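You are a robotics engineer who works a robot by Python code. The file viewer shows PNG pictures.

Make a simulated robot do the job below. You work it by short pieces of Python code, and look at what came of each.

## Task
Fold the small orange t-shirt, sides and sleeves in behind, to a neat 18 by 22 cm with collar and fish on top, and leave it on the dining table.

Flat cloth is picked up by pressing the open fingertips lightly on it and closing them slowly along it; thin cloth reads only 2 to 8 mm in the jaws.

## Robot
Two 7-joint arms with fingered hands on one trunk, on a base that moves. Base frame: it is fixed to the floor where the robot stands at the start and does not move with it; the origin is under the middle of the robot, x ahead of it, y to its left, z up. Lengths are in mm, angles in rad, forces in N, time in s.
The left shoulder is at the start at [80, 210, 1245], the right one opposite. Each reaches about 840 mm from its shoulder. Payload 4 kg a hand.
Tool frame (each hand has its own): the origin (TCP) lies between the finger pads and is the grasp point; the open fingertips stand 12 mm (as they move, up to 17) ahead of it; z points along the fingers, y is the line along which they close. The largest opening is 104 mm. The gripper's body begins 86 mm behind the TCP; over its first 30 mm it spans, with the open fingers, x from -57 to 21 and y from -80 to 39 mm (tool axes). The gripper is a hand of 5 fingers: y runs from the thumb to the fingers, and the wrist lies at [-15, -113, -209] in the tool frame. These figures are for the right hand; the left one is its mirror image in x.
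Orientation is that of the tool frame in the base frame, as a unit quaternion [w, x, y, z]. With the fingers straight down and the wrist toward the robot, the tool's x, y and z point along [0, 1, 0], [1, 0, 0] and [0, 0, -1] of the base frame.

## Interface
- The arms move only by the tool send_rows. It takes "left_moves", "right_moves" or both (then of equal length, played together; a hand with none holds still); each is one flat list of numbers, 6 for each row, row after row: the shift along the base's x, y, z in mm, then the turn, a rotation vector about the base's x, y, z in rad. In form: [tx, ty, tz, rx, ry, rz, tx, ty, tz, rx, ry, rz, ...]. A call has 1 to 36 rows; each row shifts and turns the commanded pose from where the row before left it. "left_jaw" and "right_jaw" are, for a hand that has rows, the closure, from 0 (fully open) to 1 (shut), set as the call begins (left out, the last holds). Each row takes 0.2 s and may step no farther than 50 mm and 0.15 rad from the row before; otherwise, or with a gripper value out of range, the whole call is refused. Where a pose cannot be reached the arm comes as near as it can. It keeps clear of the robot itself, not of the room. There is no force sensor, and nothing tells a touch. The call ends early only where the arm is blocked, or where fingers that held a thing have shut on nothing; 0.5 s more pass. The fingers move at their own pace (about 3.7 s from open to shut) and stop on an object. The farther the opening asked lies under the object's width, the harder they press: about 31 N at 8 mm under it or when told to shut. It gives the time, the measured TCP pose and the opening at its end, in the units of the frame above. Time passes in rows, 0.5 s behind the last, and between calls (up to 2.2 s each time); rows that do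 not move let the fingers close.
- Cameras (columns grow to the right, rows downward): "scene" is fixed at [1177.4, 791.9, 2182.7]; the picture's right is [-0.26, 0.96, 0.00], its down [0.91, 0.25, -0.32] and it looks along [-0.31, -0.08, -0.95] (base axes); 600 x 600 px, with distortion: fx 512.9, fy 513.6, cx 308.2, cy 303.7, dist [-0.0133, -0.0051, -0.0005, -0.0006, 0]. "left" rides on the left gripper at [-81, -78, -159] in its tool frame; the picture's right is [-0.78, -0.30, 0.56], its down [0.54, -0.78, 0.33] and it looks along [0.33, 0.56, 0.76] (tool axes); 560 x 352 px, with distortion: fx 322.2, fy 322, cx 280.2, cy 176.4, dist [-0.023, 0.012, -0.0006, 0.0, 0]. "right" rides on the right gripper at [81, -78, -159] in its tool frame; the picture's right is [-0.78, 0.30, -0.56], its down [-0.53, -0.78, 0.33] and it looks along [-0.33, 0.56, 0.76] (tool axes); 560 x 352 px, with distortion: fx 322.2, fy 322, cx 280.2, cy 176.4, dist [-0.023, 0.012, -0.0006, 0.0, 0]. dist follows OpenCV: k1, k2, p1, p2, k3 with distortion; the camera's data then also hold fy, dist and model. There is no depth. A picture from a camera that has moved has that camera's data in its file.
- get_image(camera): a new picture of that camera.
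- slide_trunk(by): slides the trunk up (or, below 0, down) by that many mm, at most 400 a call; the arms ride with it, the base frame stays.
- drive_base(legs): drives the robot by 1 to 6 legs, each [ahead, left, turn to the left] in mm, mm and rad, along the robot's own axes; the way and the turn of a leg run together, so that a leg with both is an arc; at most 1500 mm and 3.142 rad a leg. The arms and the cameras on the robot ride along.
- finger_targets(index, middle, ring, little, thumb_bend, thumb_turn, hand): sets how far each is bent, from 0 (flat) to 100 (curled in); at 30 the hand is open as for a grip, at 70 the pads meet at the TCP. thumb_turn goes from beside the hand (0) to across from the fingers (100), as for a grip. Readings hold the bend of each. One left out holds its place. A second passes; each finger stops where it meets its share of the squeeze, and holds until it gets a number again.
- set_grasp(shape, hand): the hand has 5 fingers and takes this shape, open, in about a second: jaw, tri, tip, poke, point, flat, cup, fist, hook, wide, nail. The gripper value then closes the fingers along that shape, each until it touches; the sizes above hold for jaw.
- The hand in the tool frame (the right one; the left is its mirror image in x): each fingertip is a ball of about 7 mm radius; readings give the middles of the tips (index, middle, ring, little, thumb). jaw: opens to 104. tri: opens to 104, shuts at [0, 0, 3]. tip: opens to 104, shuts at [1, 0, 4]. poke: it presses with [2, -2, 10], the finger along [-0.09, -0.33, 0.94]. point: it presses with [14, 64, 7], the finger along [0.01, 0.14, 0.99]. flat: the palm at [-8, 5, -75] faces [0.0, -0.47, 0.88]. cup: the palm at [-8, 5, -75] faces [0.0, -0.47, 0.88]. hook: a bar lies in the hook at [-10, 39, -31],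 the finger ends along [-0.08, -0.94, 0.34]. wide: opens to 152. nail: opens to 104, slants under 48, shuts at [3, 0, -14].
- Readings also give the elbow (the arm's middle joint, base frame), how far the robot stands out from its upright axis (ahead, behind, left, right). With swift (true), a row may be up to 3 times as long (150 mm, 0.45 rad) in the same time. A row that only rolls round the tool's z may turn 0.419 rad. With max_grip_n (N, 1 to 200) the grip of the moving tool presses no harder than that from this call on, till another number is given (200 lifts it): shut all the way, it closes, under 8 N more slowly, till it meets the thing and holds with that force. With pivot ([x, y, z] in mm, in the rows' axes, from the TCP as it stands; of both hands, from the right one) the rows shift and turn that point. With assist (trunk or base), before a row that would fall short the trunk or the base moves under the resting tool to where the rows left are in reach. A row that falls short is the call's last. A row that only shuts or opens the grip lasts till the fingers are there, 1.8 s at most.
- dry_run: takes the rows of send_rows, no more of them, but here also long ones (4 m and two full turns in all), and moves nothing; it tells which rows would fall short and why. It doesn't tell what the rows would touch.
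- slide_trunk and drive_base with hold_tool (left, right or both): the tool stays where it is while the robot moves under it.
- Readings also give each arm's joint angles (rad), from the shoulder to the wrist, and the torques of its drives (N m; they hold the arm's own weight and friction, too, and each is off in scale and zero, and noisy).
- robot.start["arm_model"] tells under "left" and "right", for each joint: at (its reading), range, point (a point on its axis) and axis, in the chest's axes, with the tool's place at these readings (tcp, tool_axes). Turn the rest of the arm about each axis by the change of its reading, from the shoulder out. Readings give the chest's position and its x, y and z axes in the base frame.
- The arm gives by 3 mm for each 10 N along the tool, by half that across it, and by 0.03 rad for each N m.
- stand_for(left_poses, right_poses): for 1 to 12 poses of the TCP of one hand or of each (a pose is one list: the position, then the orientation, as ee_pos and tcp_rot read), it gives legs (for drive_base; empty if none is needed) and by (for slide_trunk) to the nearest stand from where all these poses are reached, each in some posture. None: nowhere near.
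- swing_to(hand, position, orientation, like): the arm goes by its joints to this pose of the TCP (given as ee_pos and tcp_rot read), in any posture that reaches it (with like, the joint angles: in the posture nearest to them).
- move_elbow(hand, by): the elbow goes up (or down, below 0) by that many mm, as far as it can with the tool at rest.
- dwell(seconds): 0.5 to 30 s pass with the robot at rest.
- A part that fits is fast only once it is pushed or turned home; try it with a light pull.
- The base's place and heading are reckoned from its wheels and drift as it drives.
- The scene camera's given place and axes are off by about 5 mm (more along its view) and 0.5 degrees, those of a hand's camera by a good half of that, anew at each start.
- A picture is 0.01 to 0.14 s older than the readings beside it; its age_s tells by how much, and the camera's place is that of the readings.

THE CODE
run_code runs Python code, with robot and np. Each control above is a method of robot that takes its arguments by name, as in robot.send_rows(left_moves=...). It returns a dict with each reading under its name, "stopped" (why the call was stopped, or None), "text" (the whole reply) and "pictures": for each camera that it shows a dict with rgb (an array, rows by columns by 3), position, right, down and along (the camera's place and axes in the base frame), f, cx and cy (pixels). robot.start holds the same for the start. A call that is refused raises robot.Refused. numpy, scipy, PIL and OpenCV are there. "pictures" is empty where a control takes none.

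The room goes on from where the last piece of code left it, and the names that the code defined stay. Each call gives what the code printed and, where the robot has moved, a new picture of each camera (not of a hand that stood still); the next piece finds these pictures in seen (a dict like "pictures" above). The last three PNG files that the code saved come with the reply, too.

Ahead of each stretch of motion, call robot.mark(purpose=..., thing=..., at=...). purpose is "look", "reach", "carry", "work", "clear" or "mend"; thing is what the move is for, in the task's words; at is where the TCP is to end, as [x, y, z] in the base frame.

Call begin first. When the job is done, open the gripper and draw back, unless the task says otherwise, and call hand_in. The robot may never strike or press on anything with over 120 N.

Request:
begin()

```text
The code runs in /workdir/runs/start0.
time: 0.0
left_ee_pos: [292.2, 374.4, 1151.3]
left_tcp_rot: [0.0, 0.706, 0.708, -0.001]
left_finger_gap: 103.7
left_shape: jaw
left_bend: [30.0, 30.0, 30.0, 30.0, 30.0, 97.0]
left_fingertips: [[-6.2, 58.2, 2.5], [11.1, 59.2, 3.9], [28.3, 59.6, 0.2], [42.4, 56.7, -18.6], [1.0, -59.6, 2.2]]
left_joint angles: [-1.45, -1.162, 2.543, 2.213, 1.541, -1.965, 0.253]
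left_joint torques: [0.19, -8.72, 2.82, -0.56, -0.22, 0.98, -0.09]
left_elbow: [37.0, 475.0, 1111.0]
right_ee_pos: [467.8, 73.6, 1053.3]
right_tcp_rot: [0.001, 0.707, 0.707, -0.001]
right_finger_gap: 103.7
right_shape: jaw
right_bend: [30.0, 30.0, 30.0, 30.0, 30.0, 97.0]
right_fingertips: [[6.0, 57.3, 3.1], [-11.1, 58.1, 4.2], [-28.5, 59.1, 0.4], [-42.9, 57.2, -19.2], [0.2, -59.0, 2.3]]
right_joint angles: [-1.203, 0.904, 0.604, 1.634, -0.845, -1.698, 0.227]
right_joint torques: [0.16, 11.43, -3.0, 3.01, -0.22, 0.84, 0.0]
right_elbow: [151.0, 4.0, 1047.0]
trunk travel left (down, up): [-620.0, 220.0]
robot x, y, heading: [-1.5, -0.8, 0.003]
stands out: [540.0, 270.0, 540.0, 300.0]
chest position: [1.9, 2.3, 1245.2]
chest axes: [[1.0, 0.0, -0.0015], [0.0, 1.0, -0.0019], [0.0015, 0.0019, 1.0]]
at 0 s; pictures: scene, right, left
```

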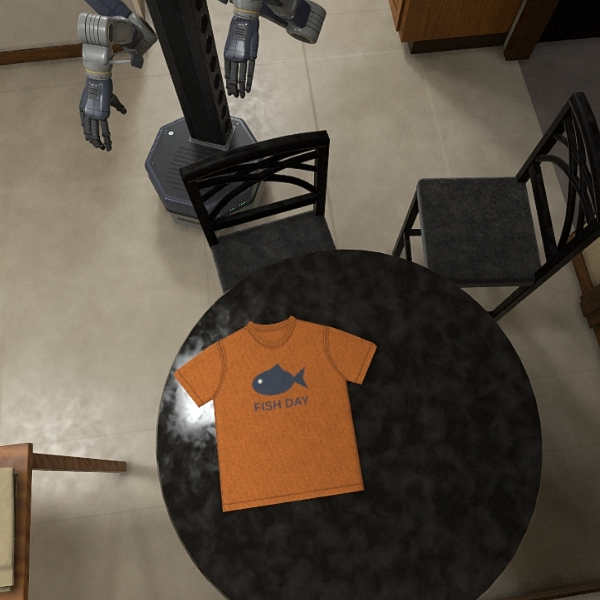

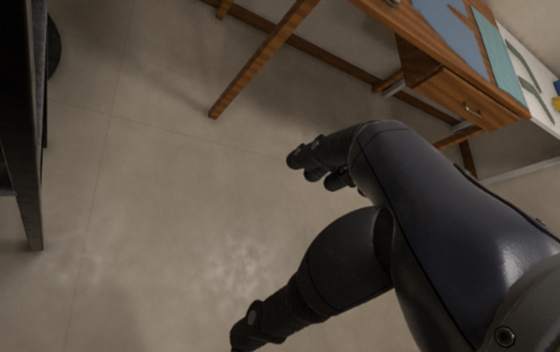

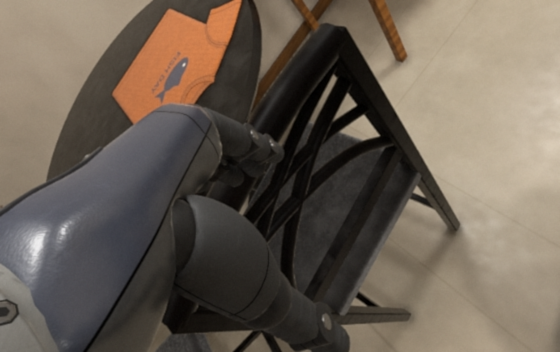

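```python
import numpy as np, cv2, json
from PIL import Image
s=robot.start
print(s.keys())
for k,v in s['pictures'].items():
    print(k,{a:b for a,b in v.items() if a!='rgb'})
print(json.dumps(s['arm_model'],default=lambda x:np.array(x).tolist()))
im=Image.fromarray(s['pictures']['scene']['rgb'])
im.resize((1500,1500),Image.LANCZOS).save('a.png')
im.crop((150,280,420,550)).resize((1350,1350),Image.LANCZOS).save('b.png')
Image.fromarray(s['pictures']['left']['rgb']).resize((1680,1056),Image.LANCZOS).save('c.png')
```

```text
dict_keys(['stopped', 'text', 'time', 'left_ee_pos', 'left_tcp_rot', 'left_finger_gap', 'left_shape', 'left_bend', 'left_fingertips', 'left_joint angles', 'left_joint torques', 'left_elbow', 'right_ee_pos', 'right_tcp_rot', 'right_finger_gap', 'right_shape', 'right_bend', 'right_fingertips', 'right_joint angles', 'right_joint torques', 'right_elbow', 'trunk travel left (down, up)', 'robot x, y, heading', 'stands out', 'chest position', 'chest axes', 'pictures', 'arm_model'])
scene {'position': array([1177.4,  791.9, 2182.7]), 'right': array([-0.2622,  0.965 ,  0.    ]), 'down': array([ 0.9134,  0.2482, -0.3225]), 'along': array([-0.3112, -0.0846, -0.9466]), 'f': 512.9, 'cx': 308.2, 'cy': 303.7, 'fy': 513.6, 'dist': array([-0.0133, -0.0051, -0.0005, -0.0006,  0.    ]), 'model': 'radial', 'age_s': 0.087}
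right {'position': array([ 389.5,  153.8, 1212.8]), 'right': array([ 0.2968, -0.7762,  0.5562]), 'down': array([-0.7779, -0.5344, -0.3307]), 'along': array([ 0.5539, -0.3345, -0.7624]), 'f': 322.2, 'cx': 280.2, 'cy': 176.4, 'fy': 322.0, 'dist': array([-0.023 ,  0.012 , -0.0006,  0.    ,  0.    ]), 'model': 'radial', 'age_s': 0.028}
left {'position': array([ 214.4,  294.5, 1310.2]), 'right': array([-0.297 , -0.7768, -0.5553]), 'down': array([-0.7781,  0.5339, -0.3308]), 'along': array([ 0.5534,  0.3338, -0.763 ]), 'f': 322.2, 'cx': 280.2, 'cy': 176.4, 'fy': 322.0, 'dist': array([-0.023 ,  0.012 , -0.0006,  0.    ,  0.    ]), 'model': 'radial', 'age_s': 0.022}
{"left": {"at": [-1.45054, -1.16221, 2.54294, 2.21238, 1.54165, -1.96524, 0.25255], "range": [[-1.8675, 1.8675], [-1.15192, 2.16421], [-2.56563, 2.56563], [0.03491, 2.56563], [-2.86234, 2.86234], [-2.00713, 2.00713], [-3.00197, 3.00197]], "point": [[78.0, 207.5, 70.6], [78.1, 207.7, 0.6], [68.3, 289.7, -35.0], [34.9, 473.3, -133.3], [76.6, 431.8, -54.9], [174.8, 384.6, 117.5], [217.1, 384.7, 61.7]], "axis": [[-0.0015, -0.0019, 1.0], [-0.9928, -0.1199, -0.0017], [0.1094, -0.9118, 0.3958], [0.8478, -0.1223, -0.5161], [-0.4813, 0.2316, -0.8454], [-0.1981, -0.9682, -0.1525], [-0.6034, -0.0021, 0.7975]], "slides": [false, false, false, false, false, false, false], "tcp": [288.7, 370.1, -91.5], "tool_axes": [[-0.0012, 1.0, 0.0017], [1.0, 0.0012, 0.0019], [0.0019, 0.0017, -1.0]]}, "right": {"at": [-1.20183, 0.90373, 0.60458, 1.6331, -0.84544, -1.69838, 0.22777], "range": [[-1.8675, 1.8675], [-1.15192, 2.16421], [-2.56563, 2.56563], [0.03491, 2.56563], [-2.86234, 2.86234], [-2.00713, 2.00713], [-3.00197, 3.00197]], "point": [[78.0, -212.5, 69.8], [78.1, -212.3, -0.2], [103.7, -146.3, -55.7], [149.1, 2.5, -198.2], [209.2, 8.8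, -120.9], [350.7, 54.2, 18.9], [392.9, 54.3, -36.9]], "axis": [[0.0015, 0.0019, -1.0], [0.9327, -0.3606, 0.0007], [0.2843, 0.734, -0.6168], [0.6413, -0.6238, -0.4468], [0.6936, 0.2223, 0.6852], [0.1798, -0.9745, 0.1341], [0.6037, 0.0017, -0.7972]], "slides": [false, false, false, false, false, false, false], "tcp": [464.6, 69.6, -190.1], "tool_axes": [[0.0002, 1.0, 0.0023], [1.0, -0.0002, 0.0023], [0.0023, 0.0023, -1.0]]}}
at 0 s; pictures: a.png, b.png, c.png
```

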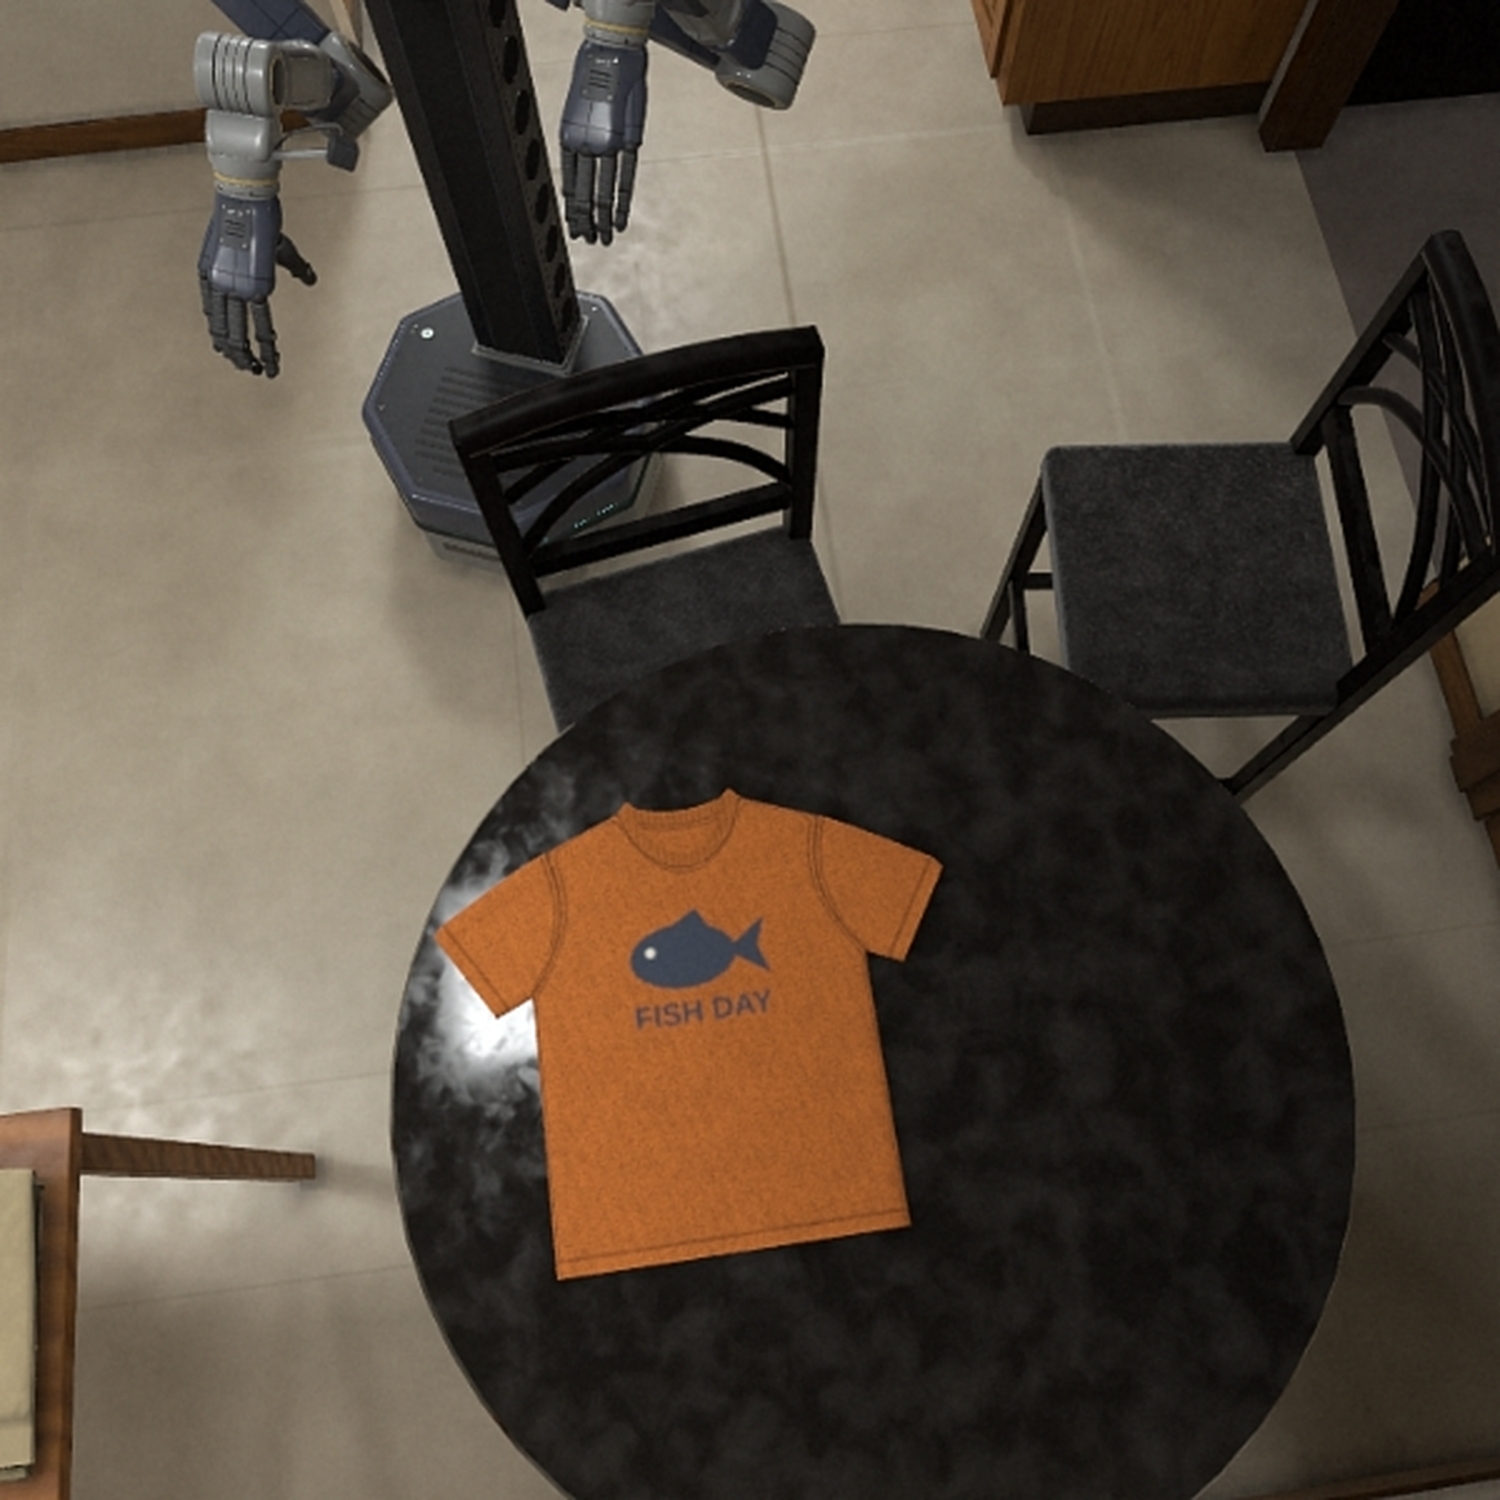

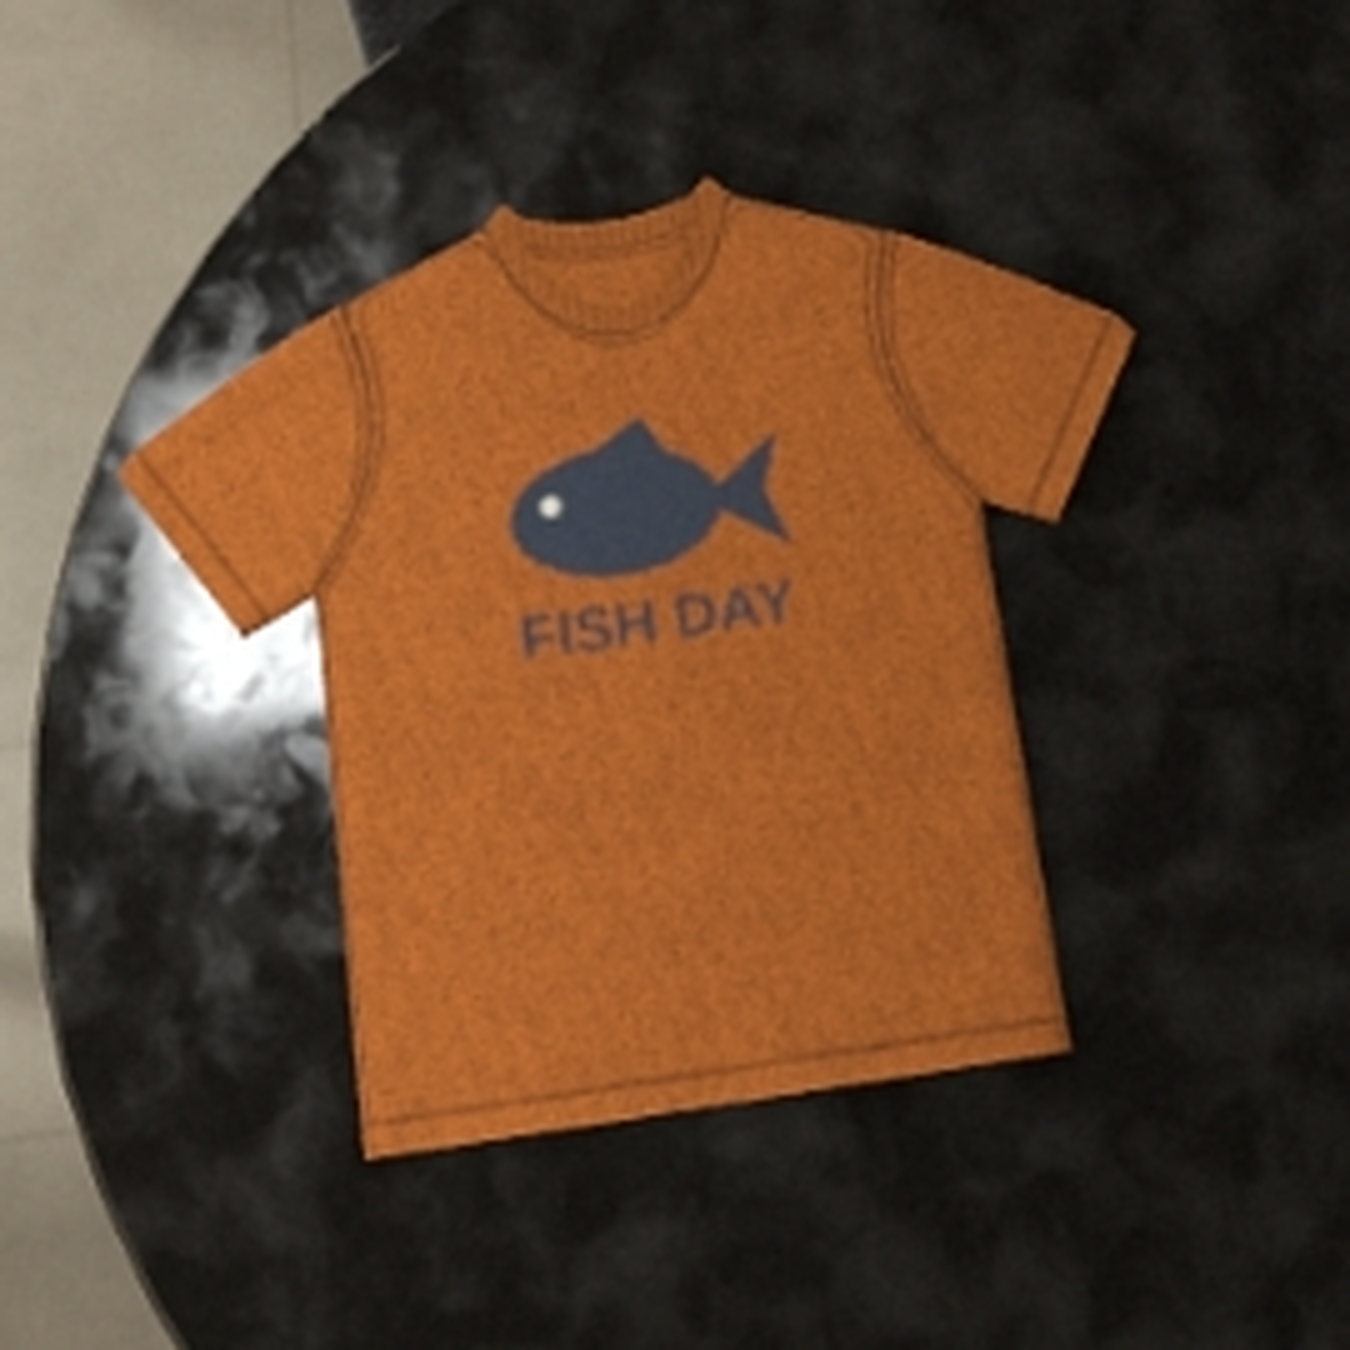

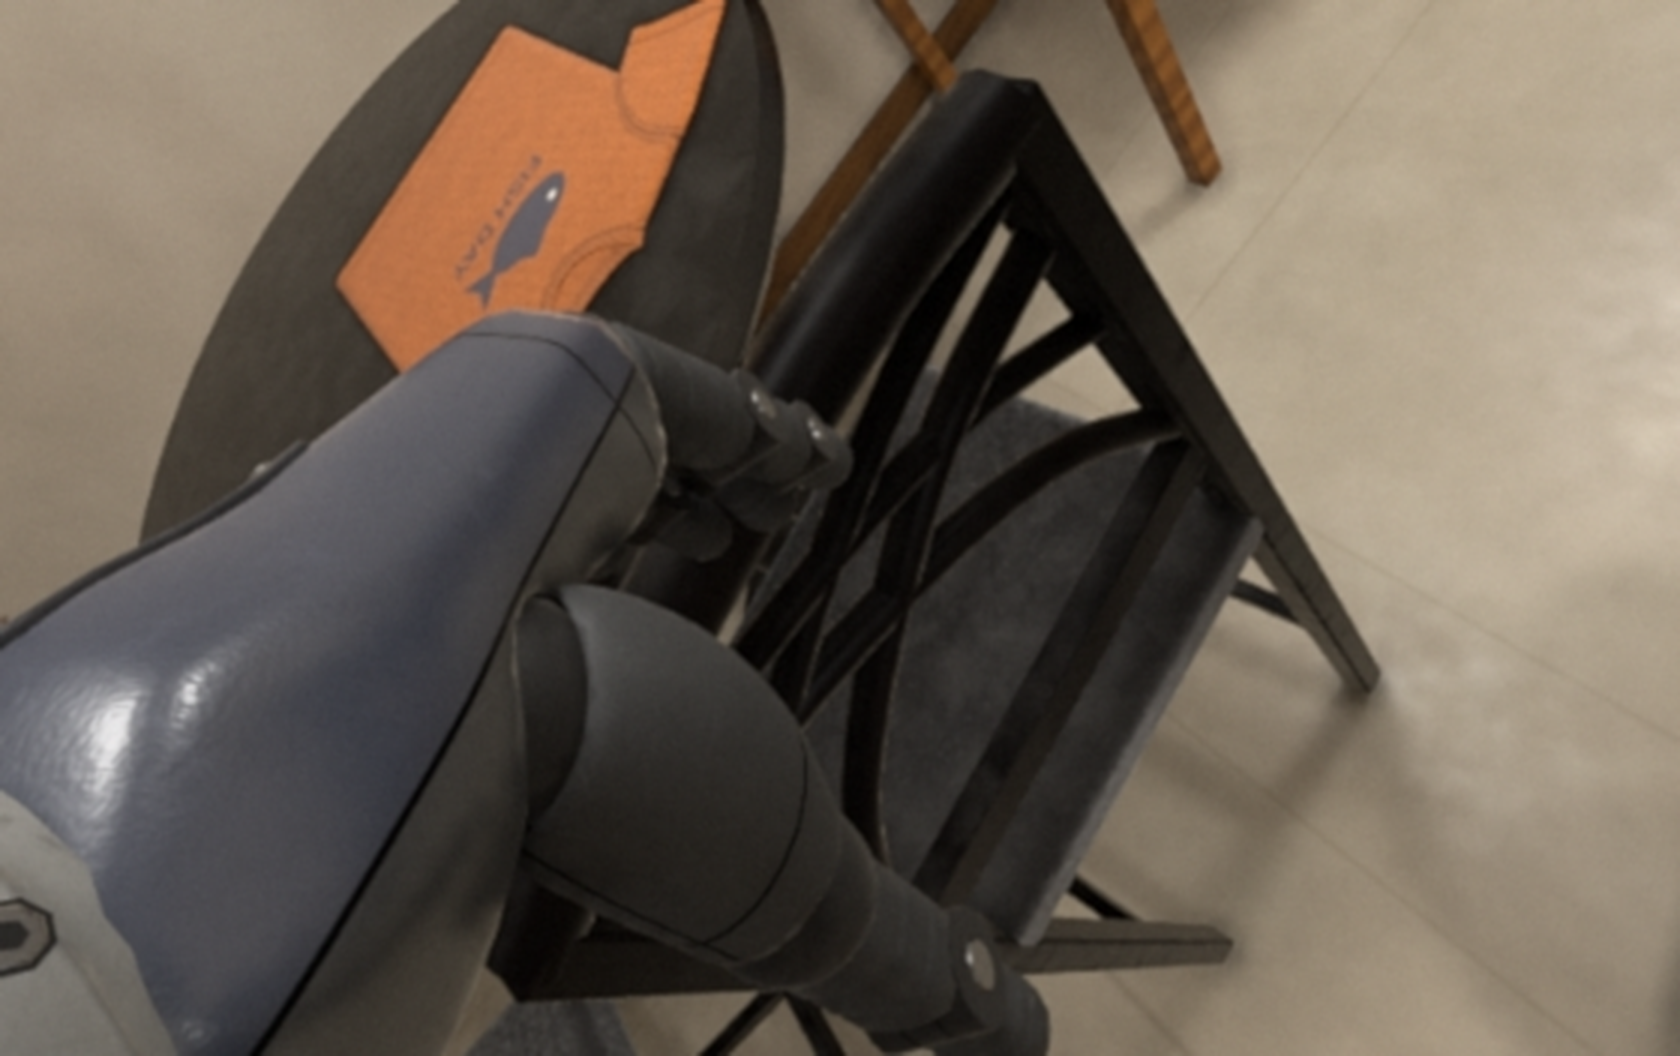

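```python
from scipy.spatial.transform import Rotation as Rot
def ray(c,u,v):
    K=np.array([[c['f'],0,c['cx']],[0,c.get('fy',c['f']),c['cy']],[0,0,1.]])
    p=cv2.undistortPoints(np.array([[[u,v]]],float),K,np.array(c['dist'],float))[0,0]
    d=p[0]*np.array(c['right'])+p[1]*np.array(c['down'])+np.array(c['along'])
    return np.array(c['position'],float),d/np.linalg.norm(d)
def onz(c,u,v,z):
    o,d=ray(c,u,v); return o+d*(z-o[2])/d[2]
def tri(*rs):
    A=np.zeros((3,3));b=np.zeros(3)
    for o,d in rs:
        M=np.eye(3)-np.outer(d,d);A+=M;b+=M@o
    p=np.linalg.solve(A,b)
    return p,[round(float(np.linalg.norm(np.cross(p-o,d))),1) for o,d in rs]
def proj(c,P):
    P=np.atleast_2d(P)-np.array(c['position'])
    X=np.c_[P@c['right'],P@c['down'],P@c['along']]
    x=X[:,0]/X[:,2];y=X[:,1]/X[:,2];r2=x*x+y*y
    k1,k2,p1,p2,k3=c['dist']
    f=1+k1*r2+k2*r2**2+k3*r2**3
    xd=x*f+2*p1*x*y+p2*(r2+2*x*x);yd=y*f+p1*(r2+2*y*y)+2*p2*x*y
    return np.c_[c['f']*xd+c['cx'],c.get('fy',c['f'])*yd+c['cy']]
S0=s['pictures']['scene'];L0=s['pictures']['left'];R0=s['pictures']['right']
np.set_printoptions(precision=1,suppress=True)
sc=lambda u,v:((u+.5)/5-.5+150,(v+.5)/5-.5+280)
lc=lambda u,v:((u+.5)/3-.5,(v+.5)/3-.5)
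for n,a,b in [('hemL',(365,1160),(511,26)),('hemR',(1073,1050),(336,283)),('eye',(550,507),(552,192)),('colL',(503,206),(643,243)),('slv',(245,637),(633,30)),('pit',(318,596),(620,72))]:
    print(n,tri(ray(S0,*sc(*a)),ray(L0,*lc(*b))))
sa=lambda u,v:((u+.5)/2.5-.5,(v+.5)/2.5-.5)
print('chair top',tri(ray(S0,*sa(452,424)),ray(L0,*lc(1030,82))))
print('chair top2',tri(ray(S0,*sa(815,328)),ray(L0,*lc(520,998))))
print('chair feet',onz(L0,*lc(1370,690),0),onz(L0,*lc(1228,945),0))
print('table foot',onz(L0,*lc(1208,180),0),onz(S0,*sa(315,1165),0))
```

```text
hemL (array([1299.9,  620.6,  904.5]), [1.1, 1.1])
hemR (array([1166.6,  926.4,  906.8]), [1.3, 1.3])
eye (array([986.4, 614.3, 906. ]), [0.3, 0.3])
colL (array([841.8, 543.3, 902.3]), [0.6, 0.6])
slv (array([1088. ,  487.2,  908.1]), [1.0, 1.0])
pit (array([1059. ,  515. ,  903.7]), [0.6, 0.6])
chair top (array([ 534.9,  272.1, 1040.8]), [2.9, 2.9])
chair top2 (array([ 316.7,  608.3, 1037. ]), [2.3, 2.3])
chair feet [517.9 289.1   0. ] [327.1 586.8   0. ]
table foot [1324.5   54.3    0. ] [1326.2   62.7    0. ]
at 0 s; pictures: none, as the robot has not moved
```

```python
ZT=905
def ortho(c,org,ex,ey,w,h,z,res=1.0):
    # image right=ex, image up=ey; org at centre
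    us=(np.arange(int(w/res))*res-w/2);vs=(h/2-np.arange(int(h/res))*res)
    U,V=np.meshgrid(us,vs)
    P=np.c_[org[0]+U.ravel()*ex[0]+V.ravel()*ey[0],org[1]+U.ravel()*ex[1]+V.ravel()*ey[1],np.full(U.size,z)]
    q=proj(c,P).astype(np.float32)
    return cv2.remap(c['rgb'],q[:,0].reshape(U.shape),q[:,1].reshape(U.shape),cv2.INTER_CUBIC)
pts=dict(hemL=(365,1160),hemR=(1073,1050),colL=(503,206),colR=(708,177),shL=(340,306),shR=(890,230),slvLt=(120,467),slvLb=(245,637),slvRt=(1136,330),slvRb=(1060,522),pitL=(318,596),pitR=(985,503),eye=(550,507),colback=(605,220),colfront=(615,340),fishnose=(511,525),tail=(783,490),txtL=(525,660),txtR=(793,625))
P0={k:onz(S0,*sc(*v),ZT) for k,v in pts.items()}
hm=(P0['hemL']+P0['hemR'])/2; cm=(P0['colL']+P0['colR'])/2
eb=(cm-hm)/np.linalg.norm(cm-hm); ea=np.array([eb[1],-eb[0],0])
print(hm,cm,np.round(eb,3).tolist(),np.round(ea,3).tolist(),np.degrees(np.arctan2(eb[1],eb[0])))
for k,p in P0.items(): print(k,p,np.array([(p-hm)@ea,(p-hm)@eb]))
# table circle
tp=[(392,1130),(440,890),(570,730),(860,624),(1130,703),(1355,1100),(1290,1380),(500,1410),(1240,805)]
T=np.array([onz(S0,*sa(*p),ZT)[:2] for p in tp])
A=np.c_[2*T,np.ones(len(T))];x=np.linalg.lstsq(A,(T**2).sum(1),rcond=None)[0]
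TC=x[:2];TR=np.sqrt(x[2]+TC@TC);print('table',TC,TR,np.linalg.norm(T-TC,axis=1), 'in shirt frame',(TC-hm[:2])@ea[:2],(TC-hm[:2])@eb[:2])
o=ortho(S0,(900,600),(0,-1),(1,0),3000,3000,0,2.5)
Image.fromarray(o).save('a.png')
o=ortho(S0,(900,600),(0,-1),(1,0),2000,2000,ZT,2)
Image.fromarray(o).save('b.png')
Image.fromarray(R0['rgb']).resize((1680,1056),Image.LANCZOS).save('c.png')
```

```text
[1233.8  772.6  905. ] [820.6 593.7 905. ] [-0.918, -0.397, 0.0] [-0.397, 0.918, 0.0] -156.58717042215414
hemL [1300.2  619.7  905. ] [-166.7   -0.2]
hemR [1167.3  925.5  905. ] [166.7   0.2]
colL [842.2 544.4 905. ] [-53.8 450. ]
colR [799. 643. 905.] [ 53.8 450.4]
shL [915.4 479.5 905. ] [-142.5  408.6]
shR [802. 742. 905.] [143.5 408.4]
slvLt [1023.9  399.   905. ] [-259.5  341. ]
slvLb [1087.5  487.5  905. ] [-203.5  247.5]
slvRt [820.6 877.  905. ] [260.  337.7]
slvRb [926.8 862.1 905. ] [204.2 246.1]
pitL [1059.   515.8  905. ] [-166.2  262.4]
pitR [927.3 823.6 905. ] [168.6 260.9]
eye [986.4 613.8 905. ] [-47.4 290.1]
colback [835.6 597.8 905. ] [ -2.2 434.9]
colfront [895.5 620.9 905. ] [ -4.8 370.6]
fishnose [1000.1  597.7  905. ] [-67.7 283.9]
tail [947.5 724.2 905. ] [ 69.3 281.9]
txtL [1061.9  624.   905. ] [-68.1 216.8]
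txtR [1010.9  746.6  905. ] [ 64.7 214.8]
table [1029.1  856.3] 467.2132099102213 [469.9 469.9 465.2 465.8 468.5 467.  468.5 463.6 466.6] in shirt frame 158.10063822842213 154.54747168004087
at 0 s; pictures: a.png, b.png, c.png
```

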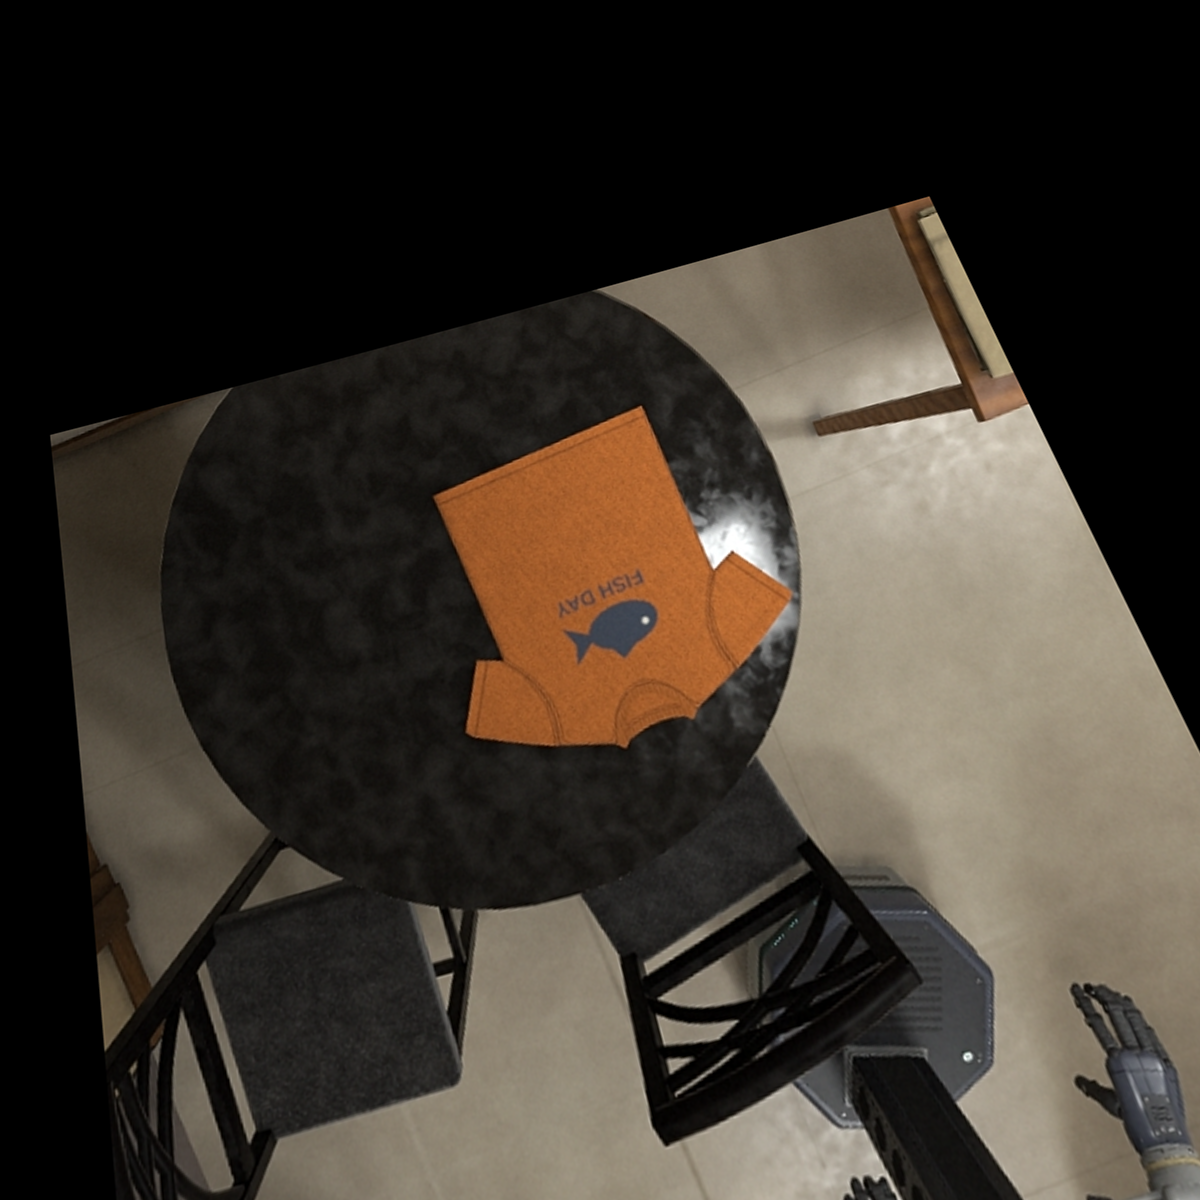

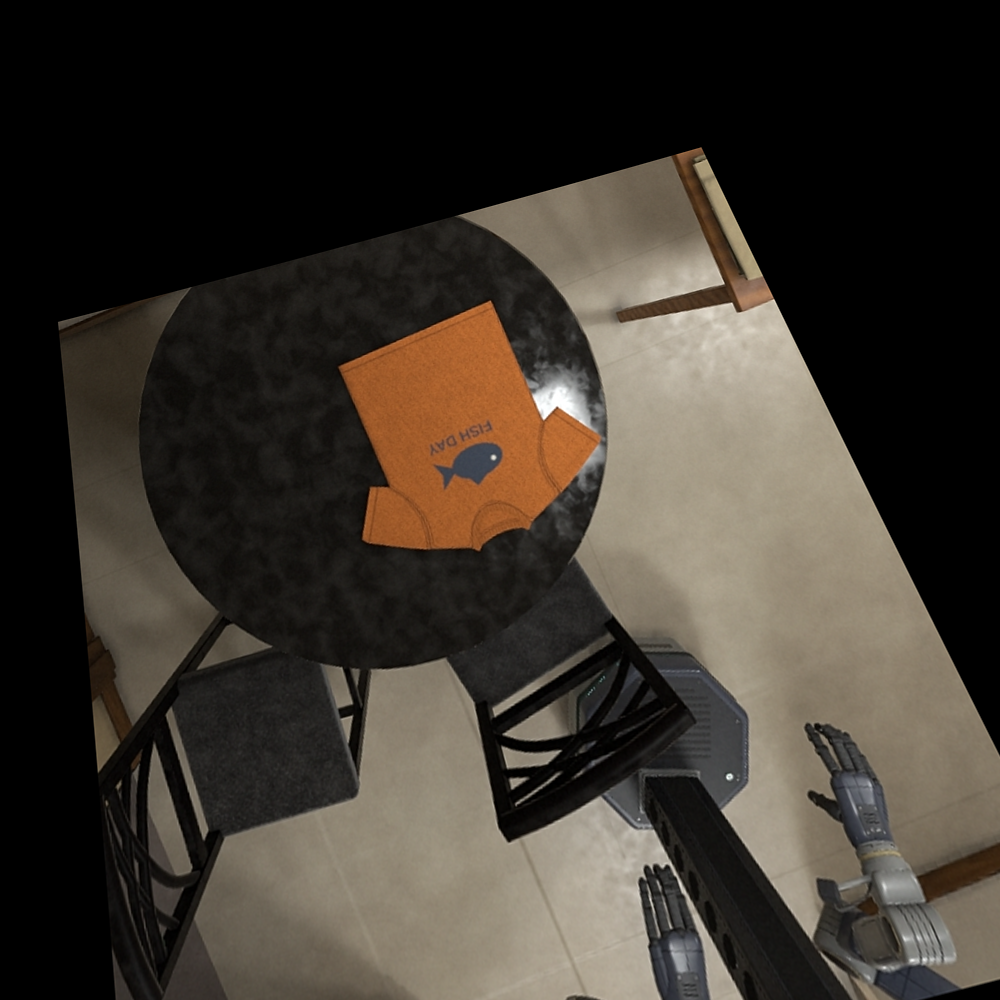

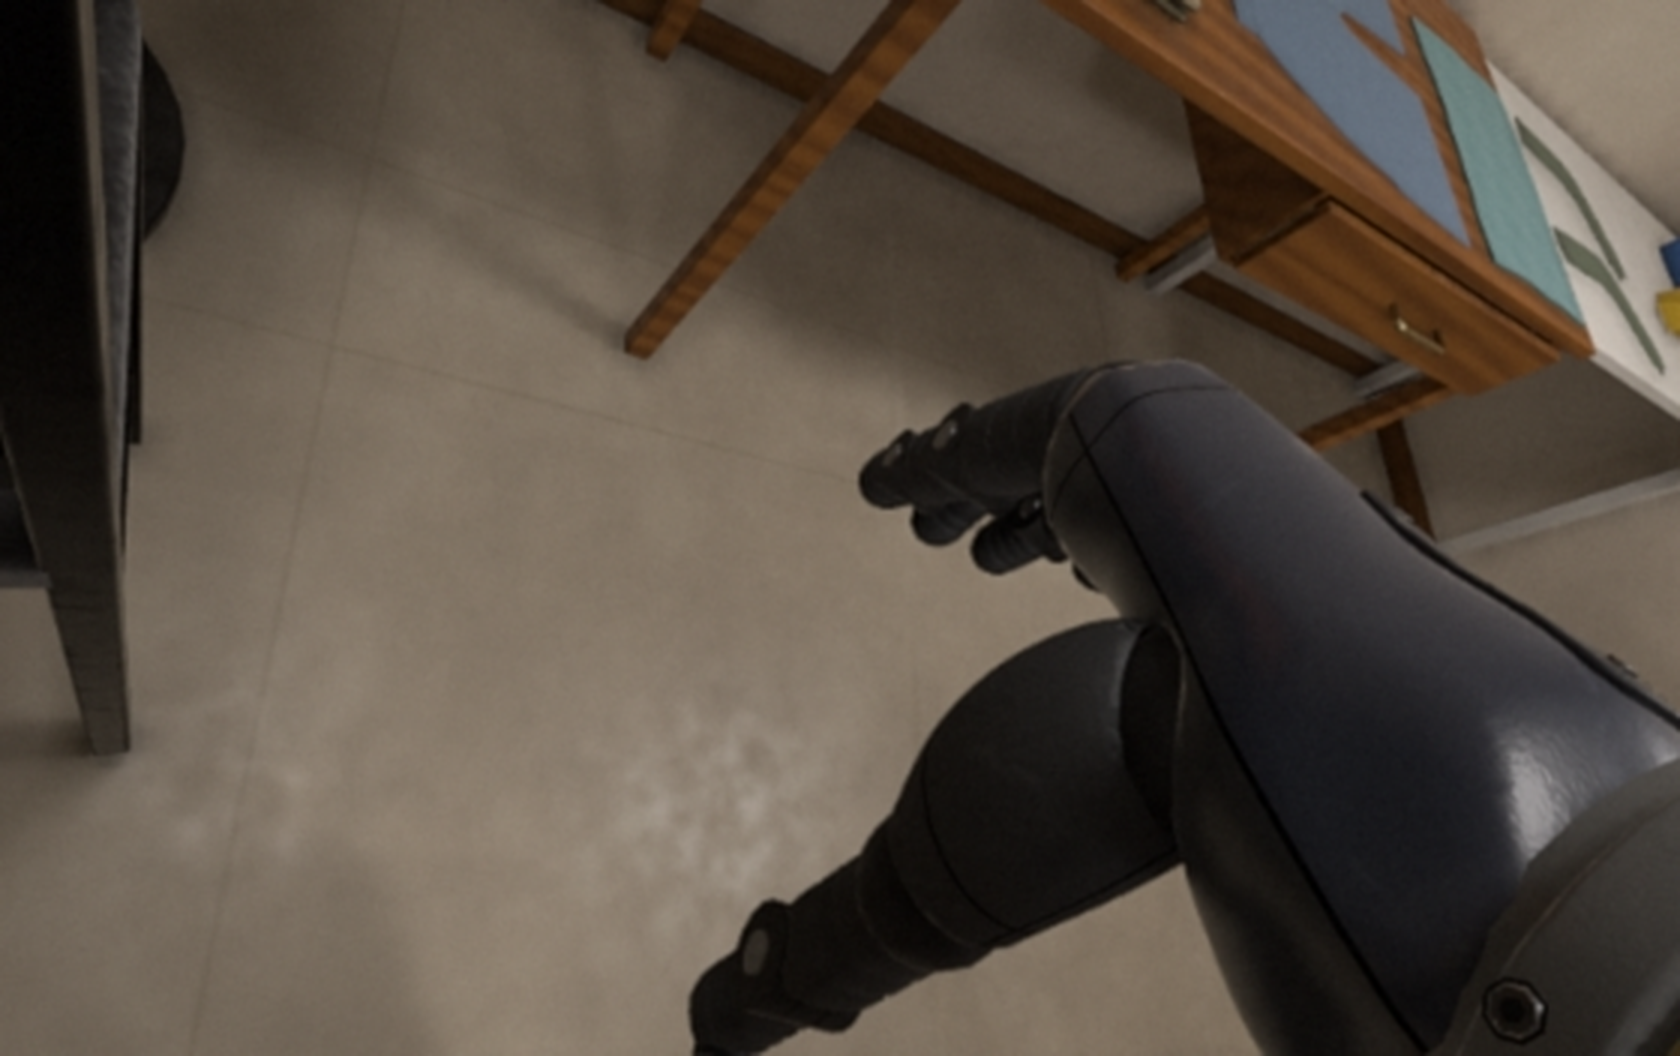

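```python
from scipy.optimize import least_squares
AM=s['arm_model']
def fk(h,q,full=False):
    m=AM[h];R=np.eye(3);t=np.zeros(3);pts=[]
    for i in range(7):
        p=np.array(m['point'][i]);a=np.array(m['axis'][i]);a=a/np.linalg.norm(a)
        pts.append(R@p+t)
        Ri=Rot.from_rotvec(a*(q[i]-m['at'][i])).as_matrix()
        t=R@(p-Ri@p)+t;R=R@Ri
    P=R@np.array(m['tcp'])+t;M=R@np.array(m['tool_axes']).T
    return (P,M,np.array(pts)) if full else (P,M)
RD=np.array([[0,1,0],[1,0,0],[0,0,-1.]]).T
def ori(yaw,tilt=0,roll=0):
    # yaw deg about z (0 = fingers side toward +x); tilt>0: z leans toward the fingers' side
    return Rot.from_euler('z',yaw,degrees=True).as_matrix()@Rot.from_euler('y',-tilt,degrees=True).as_matrix()@Rot.from_euler('x',roll,degrees=True).as_matrix()@RD
def ik(h,P,M,q0=None,w=0.02):
    m=AM[h];rg=np.array(m['range']);lo=rg[:,0]+.02;hi=rg[:,1]-.02
    q0=np.clip(np.array(m['at'] if q0 is None else q0),lo+1e-3,hi-1e-3)
    def f(q):
        p,R=fk(h,q)
        return np.r_[(p-P)/10,Rot.from_matrix(R@M.T).as_rotvec()*30,w*(q-q0)]
    r=least_squares(f,q0,bounds=(lo,hi),max_nfev=60)
    p,R,pts=fk(h,r.x,True)
    return r.x,np.linalg.norm(p-P),np.degrees(np.linalg.norm(Rot.from_matrix(R@M.T).as_rotvec())),pts[3]
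np.set_printoptions(precision=2,suppress=True,linewidth=160)
for h in('left','right'):
    p=np.array(AM[h]['point']);print(h,np.linalg.norm(p[3]-p[1]),np.linalg.norm(p[5]-p[3]))
for CH in (1300,1400):
  print('chest',CH)
  for name,h,seq in [('R fwd','right',[(620,-190,917,10,0),(750,-190,1280,0,20),(400,-190,925,0,35),(330,-190,925,0,35),(680,-190,917,0,0),(560,160,917,90,0),(420,160,917,90,0),(420,0,1080,90,20),(420,-230,935,90,35),(560,-230,935,90,35)]),
                   ('L fwd','left',[(520,190,917,10,0),(750,190,1280,0,20),(400,190,925,0,35),(730,100,917,0,0),(560,200,917,-90,0),(420,200,917,-90,0),(420,0,1080,-90,-15),(420,-200,935,-90,-30),(560,-200,935,-90,-30)])]:
    q=None
    for x,y,z,yaw,tl in seq:
        q,e,a,el=ik(h,np.array([x,y,z-CH]),ori(yaw,tl),q)
        print(name,(x,y,z,yaw,tl),'err %.1f %.1f'%(e,a),q,np.round(el+[0,0,CH]))
print(onz(S0,*sa(80,1108),750),onz(R0,*lc(180,150),30),onz(R0,*lc(110,752),0),onz(R0,*lc(135,440),0))
```

```text
left 300.56415288586896 300.5666980887936
right 300.63938531070744 300.74550703210843
chest 1300
R fwd (620, -190, 917, 10, 0) err 0.0 0.0 [-0.47  0.72  0.88  1.23 -0.2  -1.16 -0.57] [ 238. -113. 1066.]
R fwd (750, -190, 1280, 0, 20) err 0.0 0.0 [-0.13  1.37  0.25  0.97 -0.21 -1.32 -0.11] [ 365. -168. 1222.]
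R fwd (400, -190, 925, 0, 35) err 0.0 0.0 [-0.12 -0.62  0.02  2.   -0.59 -0.16  0.62] [-110. -233. 1066.]
R fwd (330, -190, 925, 0, 35) err 0.0 0.0 [ 0.1  -0.9  -0.05  2.07 -0.61  0.09  0.55] [-167. -189. 1128.]
R fwd (680, -190, 917, 0, 0) err 0.0 0.0 [-0.01  0.76 -0.01  0.93 -0.01 -1.05  0.02] [ 271. -210. 1069.]
R fwd (560, 160, 917, 90, 0) err 0.0 0.0 [-0.48  1.11 -0.    0.31  0.62 -1.17 -1.26] [ 309.  -92. 1150.]
R fwd (420, 160, 917, 90, 0) err 0.0 0.0 [-0.6   0.6  -0.05  1.19  0.54 -1.39 -0.91] [ 205. -127. 1041.]
R fwd (420, 0, 1080, 90, 20) err 0.0 0.0 [-0.25  0.55  0.21  1.71  0.97 -1.93 -0.98] [ 214. -173. 1034.]
R fwd (420, -230, 935, 90, 35) err 0.0 0.0 [ 0.83  0.52 -0.44  1.06  1.42 -1.99 -1.75] [ 163. -316. 1030.]
R fwd (560, -230, 935, 90, 35) err 4.3 0.6 [ 0.45  1.1  -0.4   0.05  1.49 -1.8  -2.11] [ 309. -332. 1149.]
L fwd (520, 190, 917, 10, 0) err 36.7 5.4 [-1.85 -0.36  1.57  1.81  0.04 -1.15  0.57] [  88.  316. 1020.]
L fwd (750, 190, 1280, 0, 20) err 200.2 22.0 [-1.85 -1.13  1.86  1.88  0.76 -0.67  0.54] [ 133.  472. 1169.]
L fwd (400, 190, 925, 0, 35) err 0.0 0.0 [-1.02 -0.75  0.38  2.   -1.14 -0.63  1.61] [ -42.  390. 1094.]
L fwd (730, 100, 917, 0, 0) err 0.0 0.0 [-0.28  1.05  0.48  0.48 -0.47 -0.84  0.1 ] [ 316.  129. 1135.]
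L fwd (560, 200, 917, -90, 0) err 0.0 0.0 [ 0.27  0.84 -0.14  0.8   0.75 -1.72 -1.66] [ 281.  266. 1086.]
L fwd (420, 200, 917, -90, 0) err 0.0 0.0 [ 0.41  0.38 -0.16  1.5   0.75 -1.96 -1.57] [ 163.  249. 1015.]
L fwd (420, 0, 1080, -90, -15) err 0.0 0.0 [ 0.02  0.9  -0.6   1.6   0.91 -1.99 -0.57] [ 302.  224. 1101.]
L fwd (420, -200, 935, -90, -30) err 0.0 0.0 [-0.65  1.12 -0.76  0.6   0.73 -1.47 -0.52] [ 296.   60. 1156.]
L fwd (560, -200, 935, -90, -30) err 37.9 5.6 [-0.69  1.34 -0.14  0.05  0.24 -1.22 -0.9 ] [ 302.   27. 1213.]
chest 1400
R fwd (620, -190, 917, 10, 0) err 0.0 0.0 [-0.41  0.63  0.87  0.97 -0.12 -0.87 -0.61] [ 226. -132. 1150.]
R fwd (750, -190, 1280, 0, 20) err 0.0 0.0 [-0.21  1.15  0.39  1.07 -0.25 -1.17 -0.18] [ 336. -148. 1260.]
R fwd (400, -190, 925, 0, 35) err 0.0 0.0 [ 0.04 -0.53 -0.04  1.62  0.01  0.16 -0.03] [ -89. -206. 1150.]
R fwd (330, -190, 925, 0, 35) err 0.0 0.0 [ 0.02 -0.74 -0.03  1.68  0.01  0.31 -0.03] [-138. -207. 1191.]
R fwd (680, -190, 917, 0, 0) err 0.0 0.0 [-0.01  0.75 -0.02  0.61 -0.01 -0.72  0.03] [ 269. -211. 1167.]
R fwd (560, 160, 917, 90, 0) err 17.3 2.2 [-0.5   1.09  0.63  0.05  0.11 -0.91 -1.49] [ 299.  -77. 1246.]
R fwd (420, 160, 917, 90, 0) err 0.0 0.0 [-0.95  0.61  0.65  0.93  0.26 -1.21 -1.28] [ 161.  -76. 1145.]
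R fwd (420, 0, 1080, 90, 20) err 0.0 0.0 [-0.72  0.47  0.84  1.58  0.69 -1.89 -1.4 ] [ 162. -119. 1127.]
R fwd (420, -230, 935, 90, 35) err 0.0 0.0 [ 0.48  0.55  0.23  0.65  0.87 -1.99 -2.18] [ 205. -273. 1134.]
R fwd (560, -230, 935, 90, 35) err 34.3 5.2 [ 0.41  0.97  0.82  0.05  0.25 -1.68 -2.27] [ 304. -295. 1220.]
L fwd (520, 190, 917, 10, 0) err 0.0 0.0 [-1.02  0.36  1.27  1.42 -0.31 -0.89 -0.05] [ 114.  114. 1117.]
L fwd (750, 190, 1280, 0, 20) err 0.0 0.0 [-0.39  1.27  0.83  1.07 -0.51 -1.09 -0.41] [ 333.   86. 1299.]
L fwd (400, 190, 925, 0, 35) err 0.0 0.0 [-0.04 -0.52  0.    1.62  0.21  0.16 -0.19] [ -89.  214. 1151.]
L fwd (730, 100, 917, 0, 0) err 10.8 0.9 [-0.17  1.07 -0.09  0.05 -0.14 -0.48  0.34] [ 329.  167. 1240.]
L fwd (560, 200, 917, -90, 0) err 0.0 0.0 [ 0.18  0.86  0.11  0.43  0.54 -1.48 -1.92] [ 289.  244. 1190.]
L fwd (420, 200, 917, -90, 0) err 0.0 0.0 [ 0.21  0.31  0.11  1.25  0.59 -1.75 -1.83] [ 149.  221. 1109.]
L fwd (420, 0, 1080, -90, -15) err 0.0 0.0 [-0.24  0.57 -0.23  1.56  0.5  -1.9  -0.91] [ 222.  178. 1138.]
L fwd (420, -200, 935, -90, -30) err 0.0 0.0 [-0.82  1.07 -0.33  0.21  0.39 -1.18 -0.7 ] [ 256.   26. 1241.]
L fwd (560, -200, 935, -90, -30) err 56.6 7.8 [-0.7   1.19  0.21  0.05 -0.09 -1.03 -0.93] [ 283.   30. 1271.]
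[1287.99   44.53  750.  ] [1155.48  635.88   30.  ] [529.76 283.1    0.  ] [822.95 459.97   0.  ]
at 0 s; pictures: none, as the robot has not moved
```

```python
def w2r(P,M,base,CH):
    Rz=Rot.from_euler('z',-base[2],degrees=True).as_matrix()
    return Rz@(np.array(P,float)-[base[0],base[1],CH]),Rz@M
def test(base,CH,C,beta,swap=False,verbose=False):
    b=np.array([np.cos(np.radians(beta)),np.sin(np.radians(beta)),0]);u=np.array([b[1],-b[0],0]);yw=beta-90
    Q=lambda uu,bb,z:np.array([C[0],C[1],0])+uu*u+(bb-225)*b+[0,0,z]
    un,uf=(68,-68) if swap else (-68,68)
    seq={'right':[(hm+92*ea+28*eb+[0,0,15],113,0),(Q(320,28,1285),yw,20),(Q(-90,28,928),yw,35),(Q(150,22,918),yw,0),(Q(-30,22,935),yw,35),(Q(uf,420,920),yw+90,0),(Q(uf,225,1060),yw+90,15),(Q(uf,25,940),yw+90,30)],
         'left':[(hm+92*ea+398*eb+[0,0,15],113,0),(Q(320,398,1285),yw,20),(Q(-90,398,928),yw,35),(Q(238,332,918),yw,0),(Q(-60,332,935),yw,35),(Q(un,420,920),yw-90,0),(Q(un,225,1060),yw-90,-15),(Q(un,25,940),yw-90,-30)]}
    out=[]
    for h in seq:
        q=np.array([0,.5,0,1.2,0,-1,0.])
        for P,y,t in seq[h]:
            q,e,a,el=ik(h,*w2r(P,ori(y,t),base,CH),q)
            out.append('%.0f'%(e+a*5))
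            if verbose: print(h,np.round(P),y,t,'err %.1f %.1f'%(e,a),q,np.round(el+[0,0,CH]))
        out.append('|')
    print(base,CH,C,beta,swap,' '.join(out))
for CH in (1300,1345):
  for beta in(180,170):
    for swap in(False,True):
        test((1010,190,90),CH,(1020,610),beta,swap)
test((1010,190,90),1320,(1020,610),175,False,True)
def arc(d,th):
    V=np.array([[np.sin(th),-(1-np.cos(th))],[1-np.cos(th),np.sin(th)]])/th
    return np.linalg.solve(V,d)
leg=arc(np.array([1010,190.]),np.pi/2);print(leg)
for f in np.linspace(.1,1,10):
    th=f*np.pi/2;V=np.array([[np.sin(th),-(1-np.cos(th))],[1-np.cos(th),np.sin(th)]])/th;p=V@(leg*f)
    A_=np.array([525,285.]);B_=np.array([823,460.]);t=np.clip((p-A_)@(B_-A_)/((B_-A_)@(B_-A_)),0,1)
    print(round(f,1),p,np.linalg.norm(p-A_-t*(B_-A_)).round(),np.linalg.norm(p-[1310,58]).round())
# base outline at top plate
for zz in (200,250,300):
    print(zz,[np.round(onz(S0,*sa(*p),zz)[:2]).tolist() for p in [(363,412),(397,322),(412,505),(490,548),(640,500),(600,296),(475,348),(570,372)]])
```

```text
(1010, 190, 90) 1300 (1020, 610) 180 False 0 0 0 0 0 0 0 0 | 0 0 0 0 0 0 0 0 |
(1010, 190, 90) 1300 (1020, 610) 180 True 0 0 0 0 0 0 0 0 | 0 0 0 0 0 113 0 15 |
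(1010, 190, 90) 1300 (1020, 610) 170 False 0 0 0 0 0 0 0 0 | 0 0 0 0 0 29 0 0 |
(1010, 190, 90) 1300 (1020, 610) 170 True 0 0 0 0 0 0 0 0 | 0 0 0 0 0 173 0 0 |
(1010, 190, 90) 1345 (1020, 610) 180 False 0 0 0 0 0 0 0 0 | 0 0 0 0 0 0 0 0 |
(1010, 190, 90) 1345 (1020, 610) 180 True 0 0 0 0 0 0 0 0 | 0 0 0 0 0 112 0 27 |
(1010, 190, 90) 1345 (1020, 610) 170 False 0 0 0 0 0 0 0 0 | 0 0 0 0 0 25 0 0 |
(1010, 190, 90) 1345 (1020, 610) 170 True 0 0 0 0 0 0 0 0 | 0 0 0 0 0 171 0 9 |
right [1172.  846.  920.] 113 0 err 0.0 0.0 [ 0.03  0.72 -0.02  0.95  0.29 -1.08 -0.47] [ 261. -217. 1081.]
right [1244.  912. 1285.] 85 20 err 0.0 0.0 [ 0.04  1.25  0.01  1.15 -0.04 -1.41  0.02] [ 357. -223. 1207.]
right [1208.  503.  928.] 85 35 err 0.0 0.0 [ 0.25 -0.95 -0.09  2.01 -0.44  0.2   0.32] [-169. -150. 1161.]
right [1235.  742.  918.] 85 0 err 0.0 0.0 [ 0.15  0.32 -0.13  1.52 -0.   -1.19  0.07] [ 153. -226. 1029.]
right [1220.  562.  935.] 85 35 err 0.0 0.0 [ 0.16 -0.73 -0.08  2.   -0.07 -0.02  0.01] [-133. -179. 1108.]
right [832. 695. 920.] 175 0 err 0.0 0.0 [-0.41  0.88 -0.43  0.73  0.82 -1.12 -0.91] [ 282. -132. 1114.]
right [1026.  678. 1060.] 175 15 err 0.0 0.0 [ 0.08  0.64 -0.24  1.46  1.03 -1.69 -1.  ] [ 242. -230. 1068.]
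right [1225.  660.  940.] 175 30 err 0.0 0.0 [ 0.53  0.55 -0.07  0.99  1.17 -1.91 -1.76] [ 199. -283. 1054.]
left [832. 699. 920.] 113 0 err 0.0 0.0 [-0.15  0.22 -0.05  1.65 -0.34 -1.32  0.59] [ 123.  203. 1023.]
left [ 876.  944. 1285.] 85 20 err 0.0 0.0 [-0.08  1.34 -0.01  0.94  0.01 -1.29  0.01] [ 364.  186. 1232.]
left [840. 535. 928.] 85 35 err 0.0 0.0 [-0.09 -0.8   0.    1.99  0.    0.06 -0.  ] [-150.  229. 1126.]
left [934. 856. 918.] 85 0 err 0.0 0.0 [-0.22  0.75 -0.01  0.88 -0.09 -1.    0.16] [ 264.  167. 1088.]
left [908. 560. 935.] 85 35 err 0.0 0.0 [-0.49 -0.62 -0.11  1.97 -1.38 -0.49  1.46] [ -89.  299. 1088.]
left [820. 559. 920.] -5 0 err 0.0 0.0 [-1.85 -0.76  1.55  1.63 -1.75  1.45  1.79] [ 116.  413. 1104.]
left [1014.  542. 1060.] -5 -15 err 0.0 0.0 [ 0.04  0.69 -0.7   1.83 -2.29  1.99  2.58] [ 256.  229. 1080.]
left [1213.  525.  940.] -5 -30 err 0.0 0.0 [-0.65  0.95 -0.82  0.93 -2.45  1.55  2.76] [ 275.   77. 1135.]
(1010, 190, 90) 1320 (1020, 610) 175 False 0 0 0 0 0 0 0 0 | 0 0 0 0 0 0 0 0 |
[ 942.48 -644.03]
0.1 [ 98.91 -56.75] 546.0 1217.0
0.2 [205.48 -97.33] 498.0 1115.0
0.3 [ 317.08 -120.74] 456.0 1009.0
0.4 [ 430.97 -126.4 ] 422.0 898.0
0.5 [ 544.35 -114.18] 400.0 785.0
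0.6 [654.42 -84.37] 391.0 671.0
0.7 [758.47 -37.71] 396.0 560.0
0.8 [853.94  24.66] 391.0 457.0
0.9 [938.47 101.19] 368.0 374.0
1.0 [1010.  190.] 328.0 328.0
200 [[80.0, -269.0], [-119.0, -279.0], [236.0, -117.0], [280.0, 43.0], [121.0, 266.0], [-272.0, 67.0], [-102.0, -120.0], [-98.0, 65.0]]
250 [[108.0, -242.0], [-86.0, -252.0], [259.0, -94.0], [302.0, 62.0], [148.0, 279.0], [-235.0, 85.0], [-70.0, -97.0], [-66.0, 83.0]]
300 [[135.0, -216.0], [-53.0, -225.0], [283.0, -71.0], [325.0, 81.0], [175.0, 293.0], [-199.0, 104.0], [-38.0, -74.0], [-34.0, 102.0]]
at 0 s; pictures: none, as the robot has not moved
```

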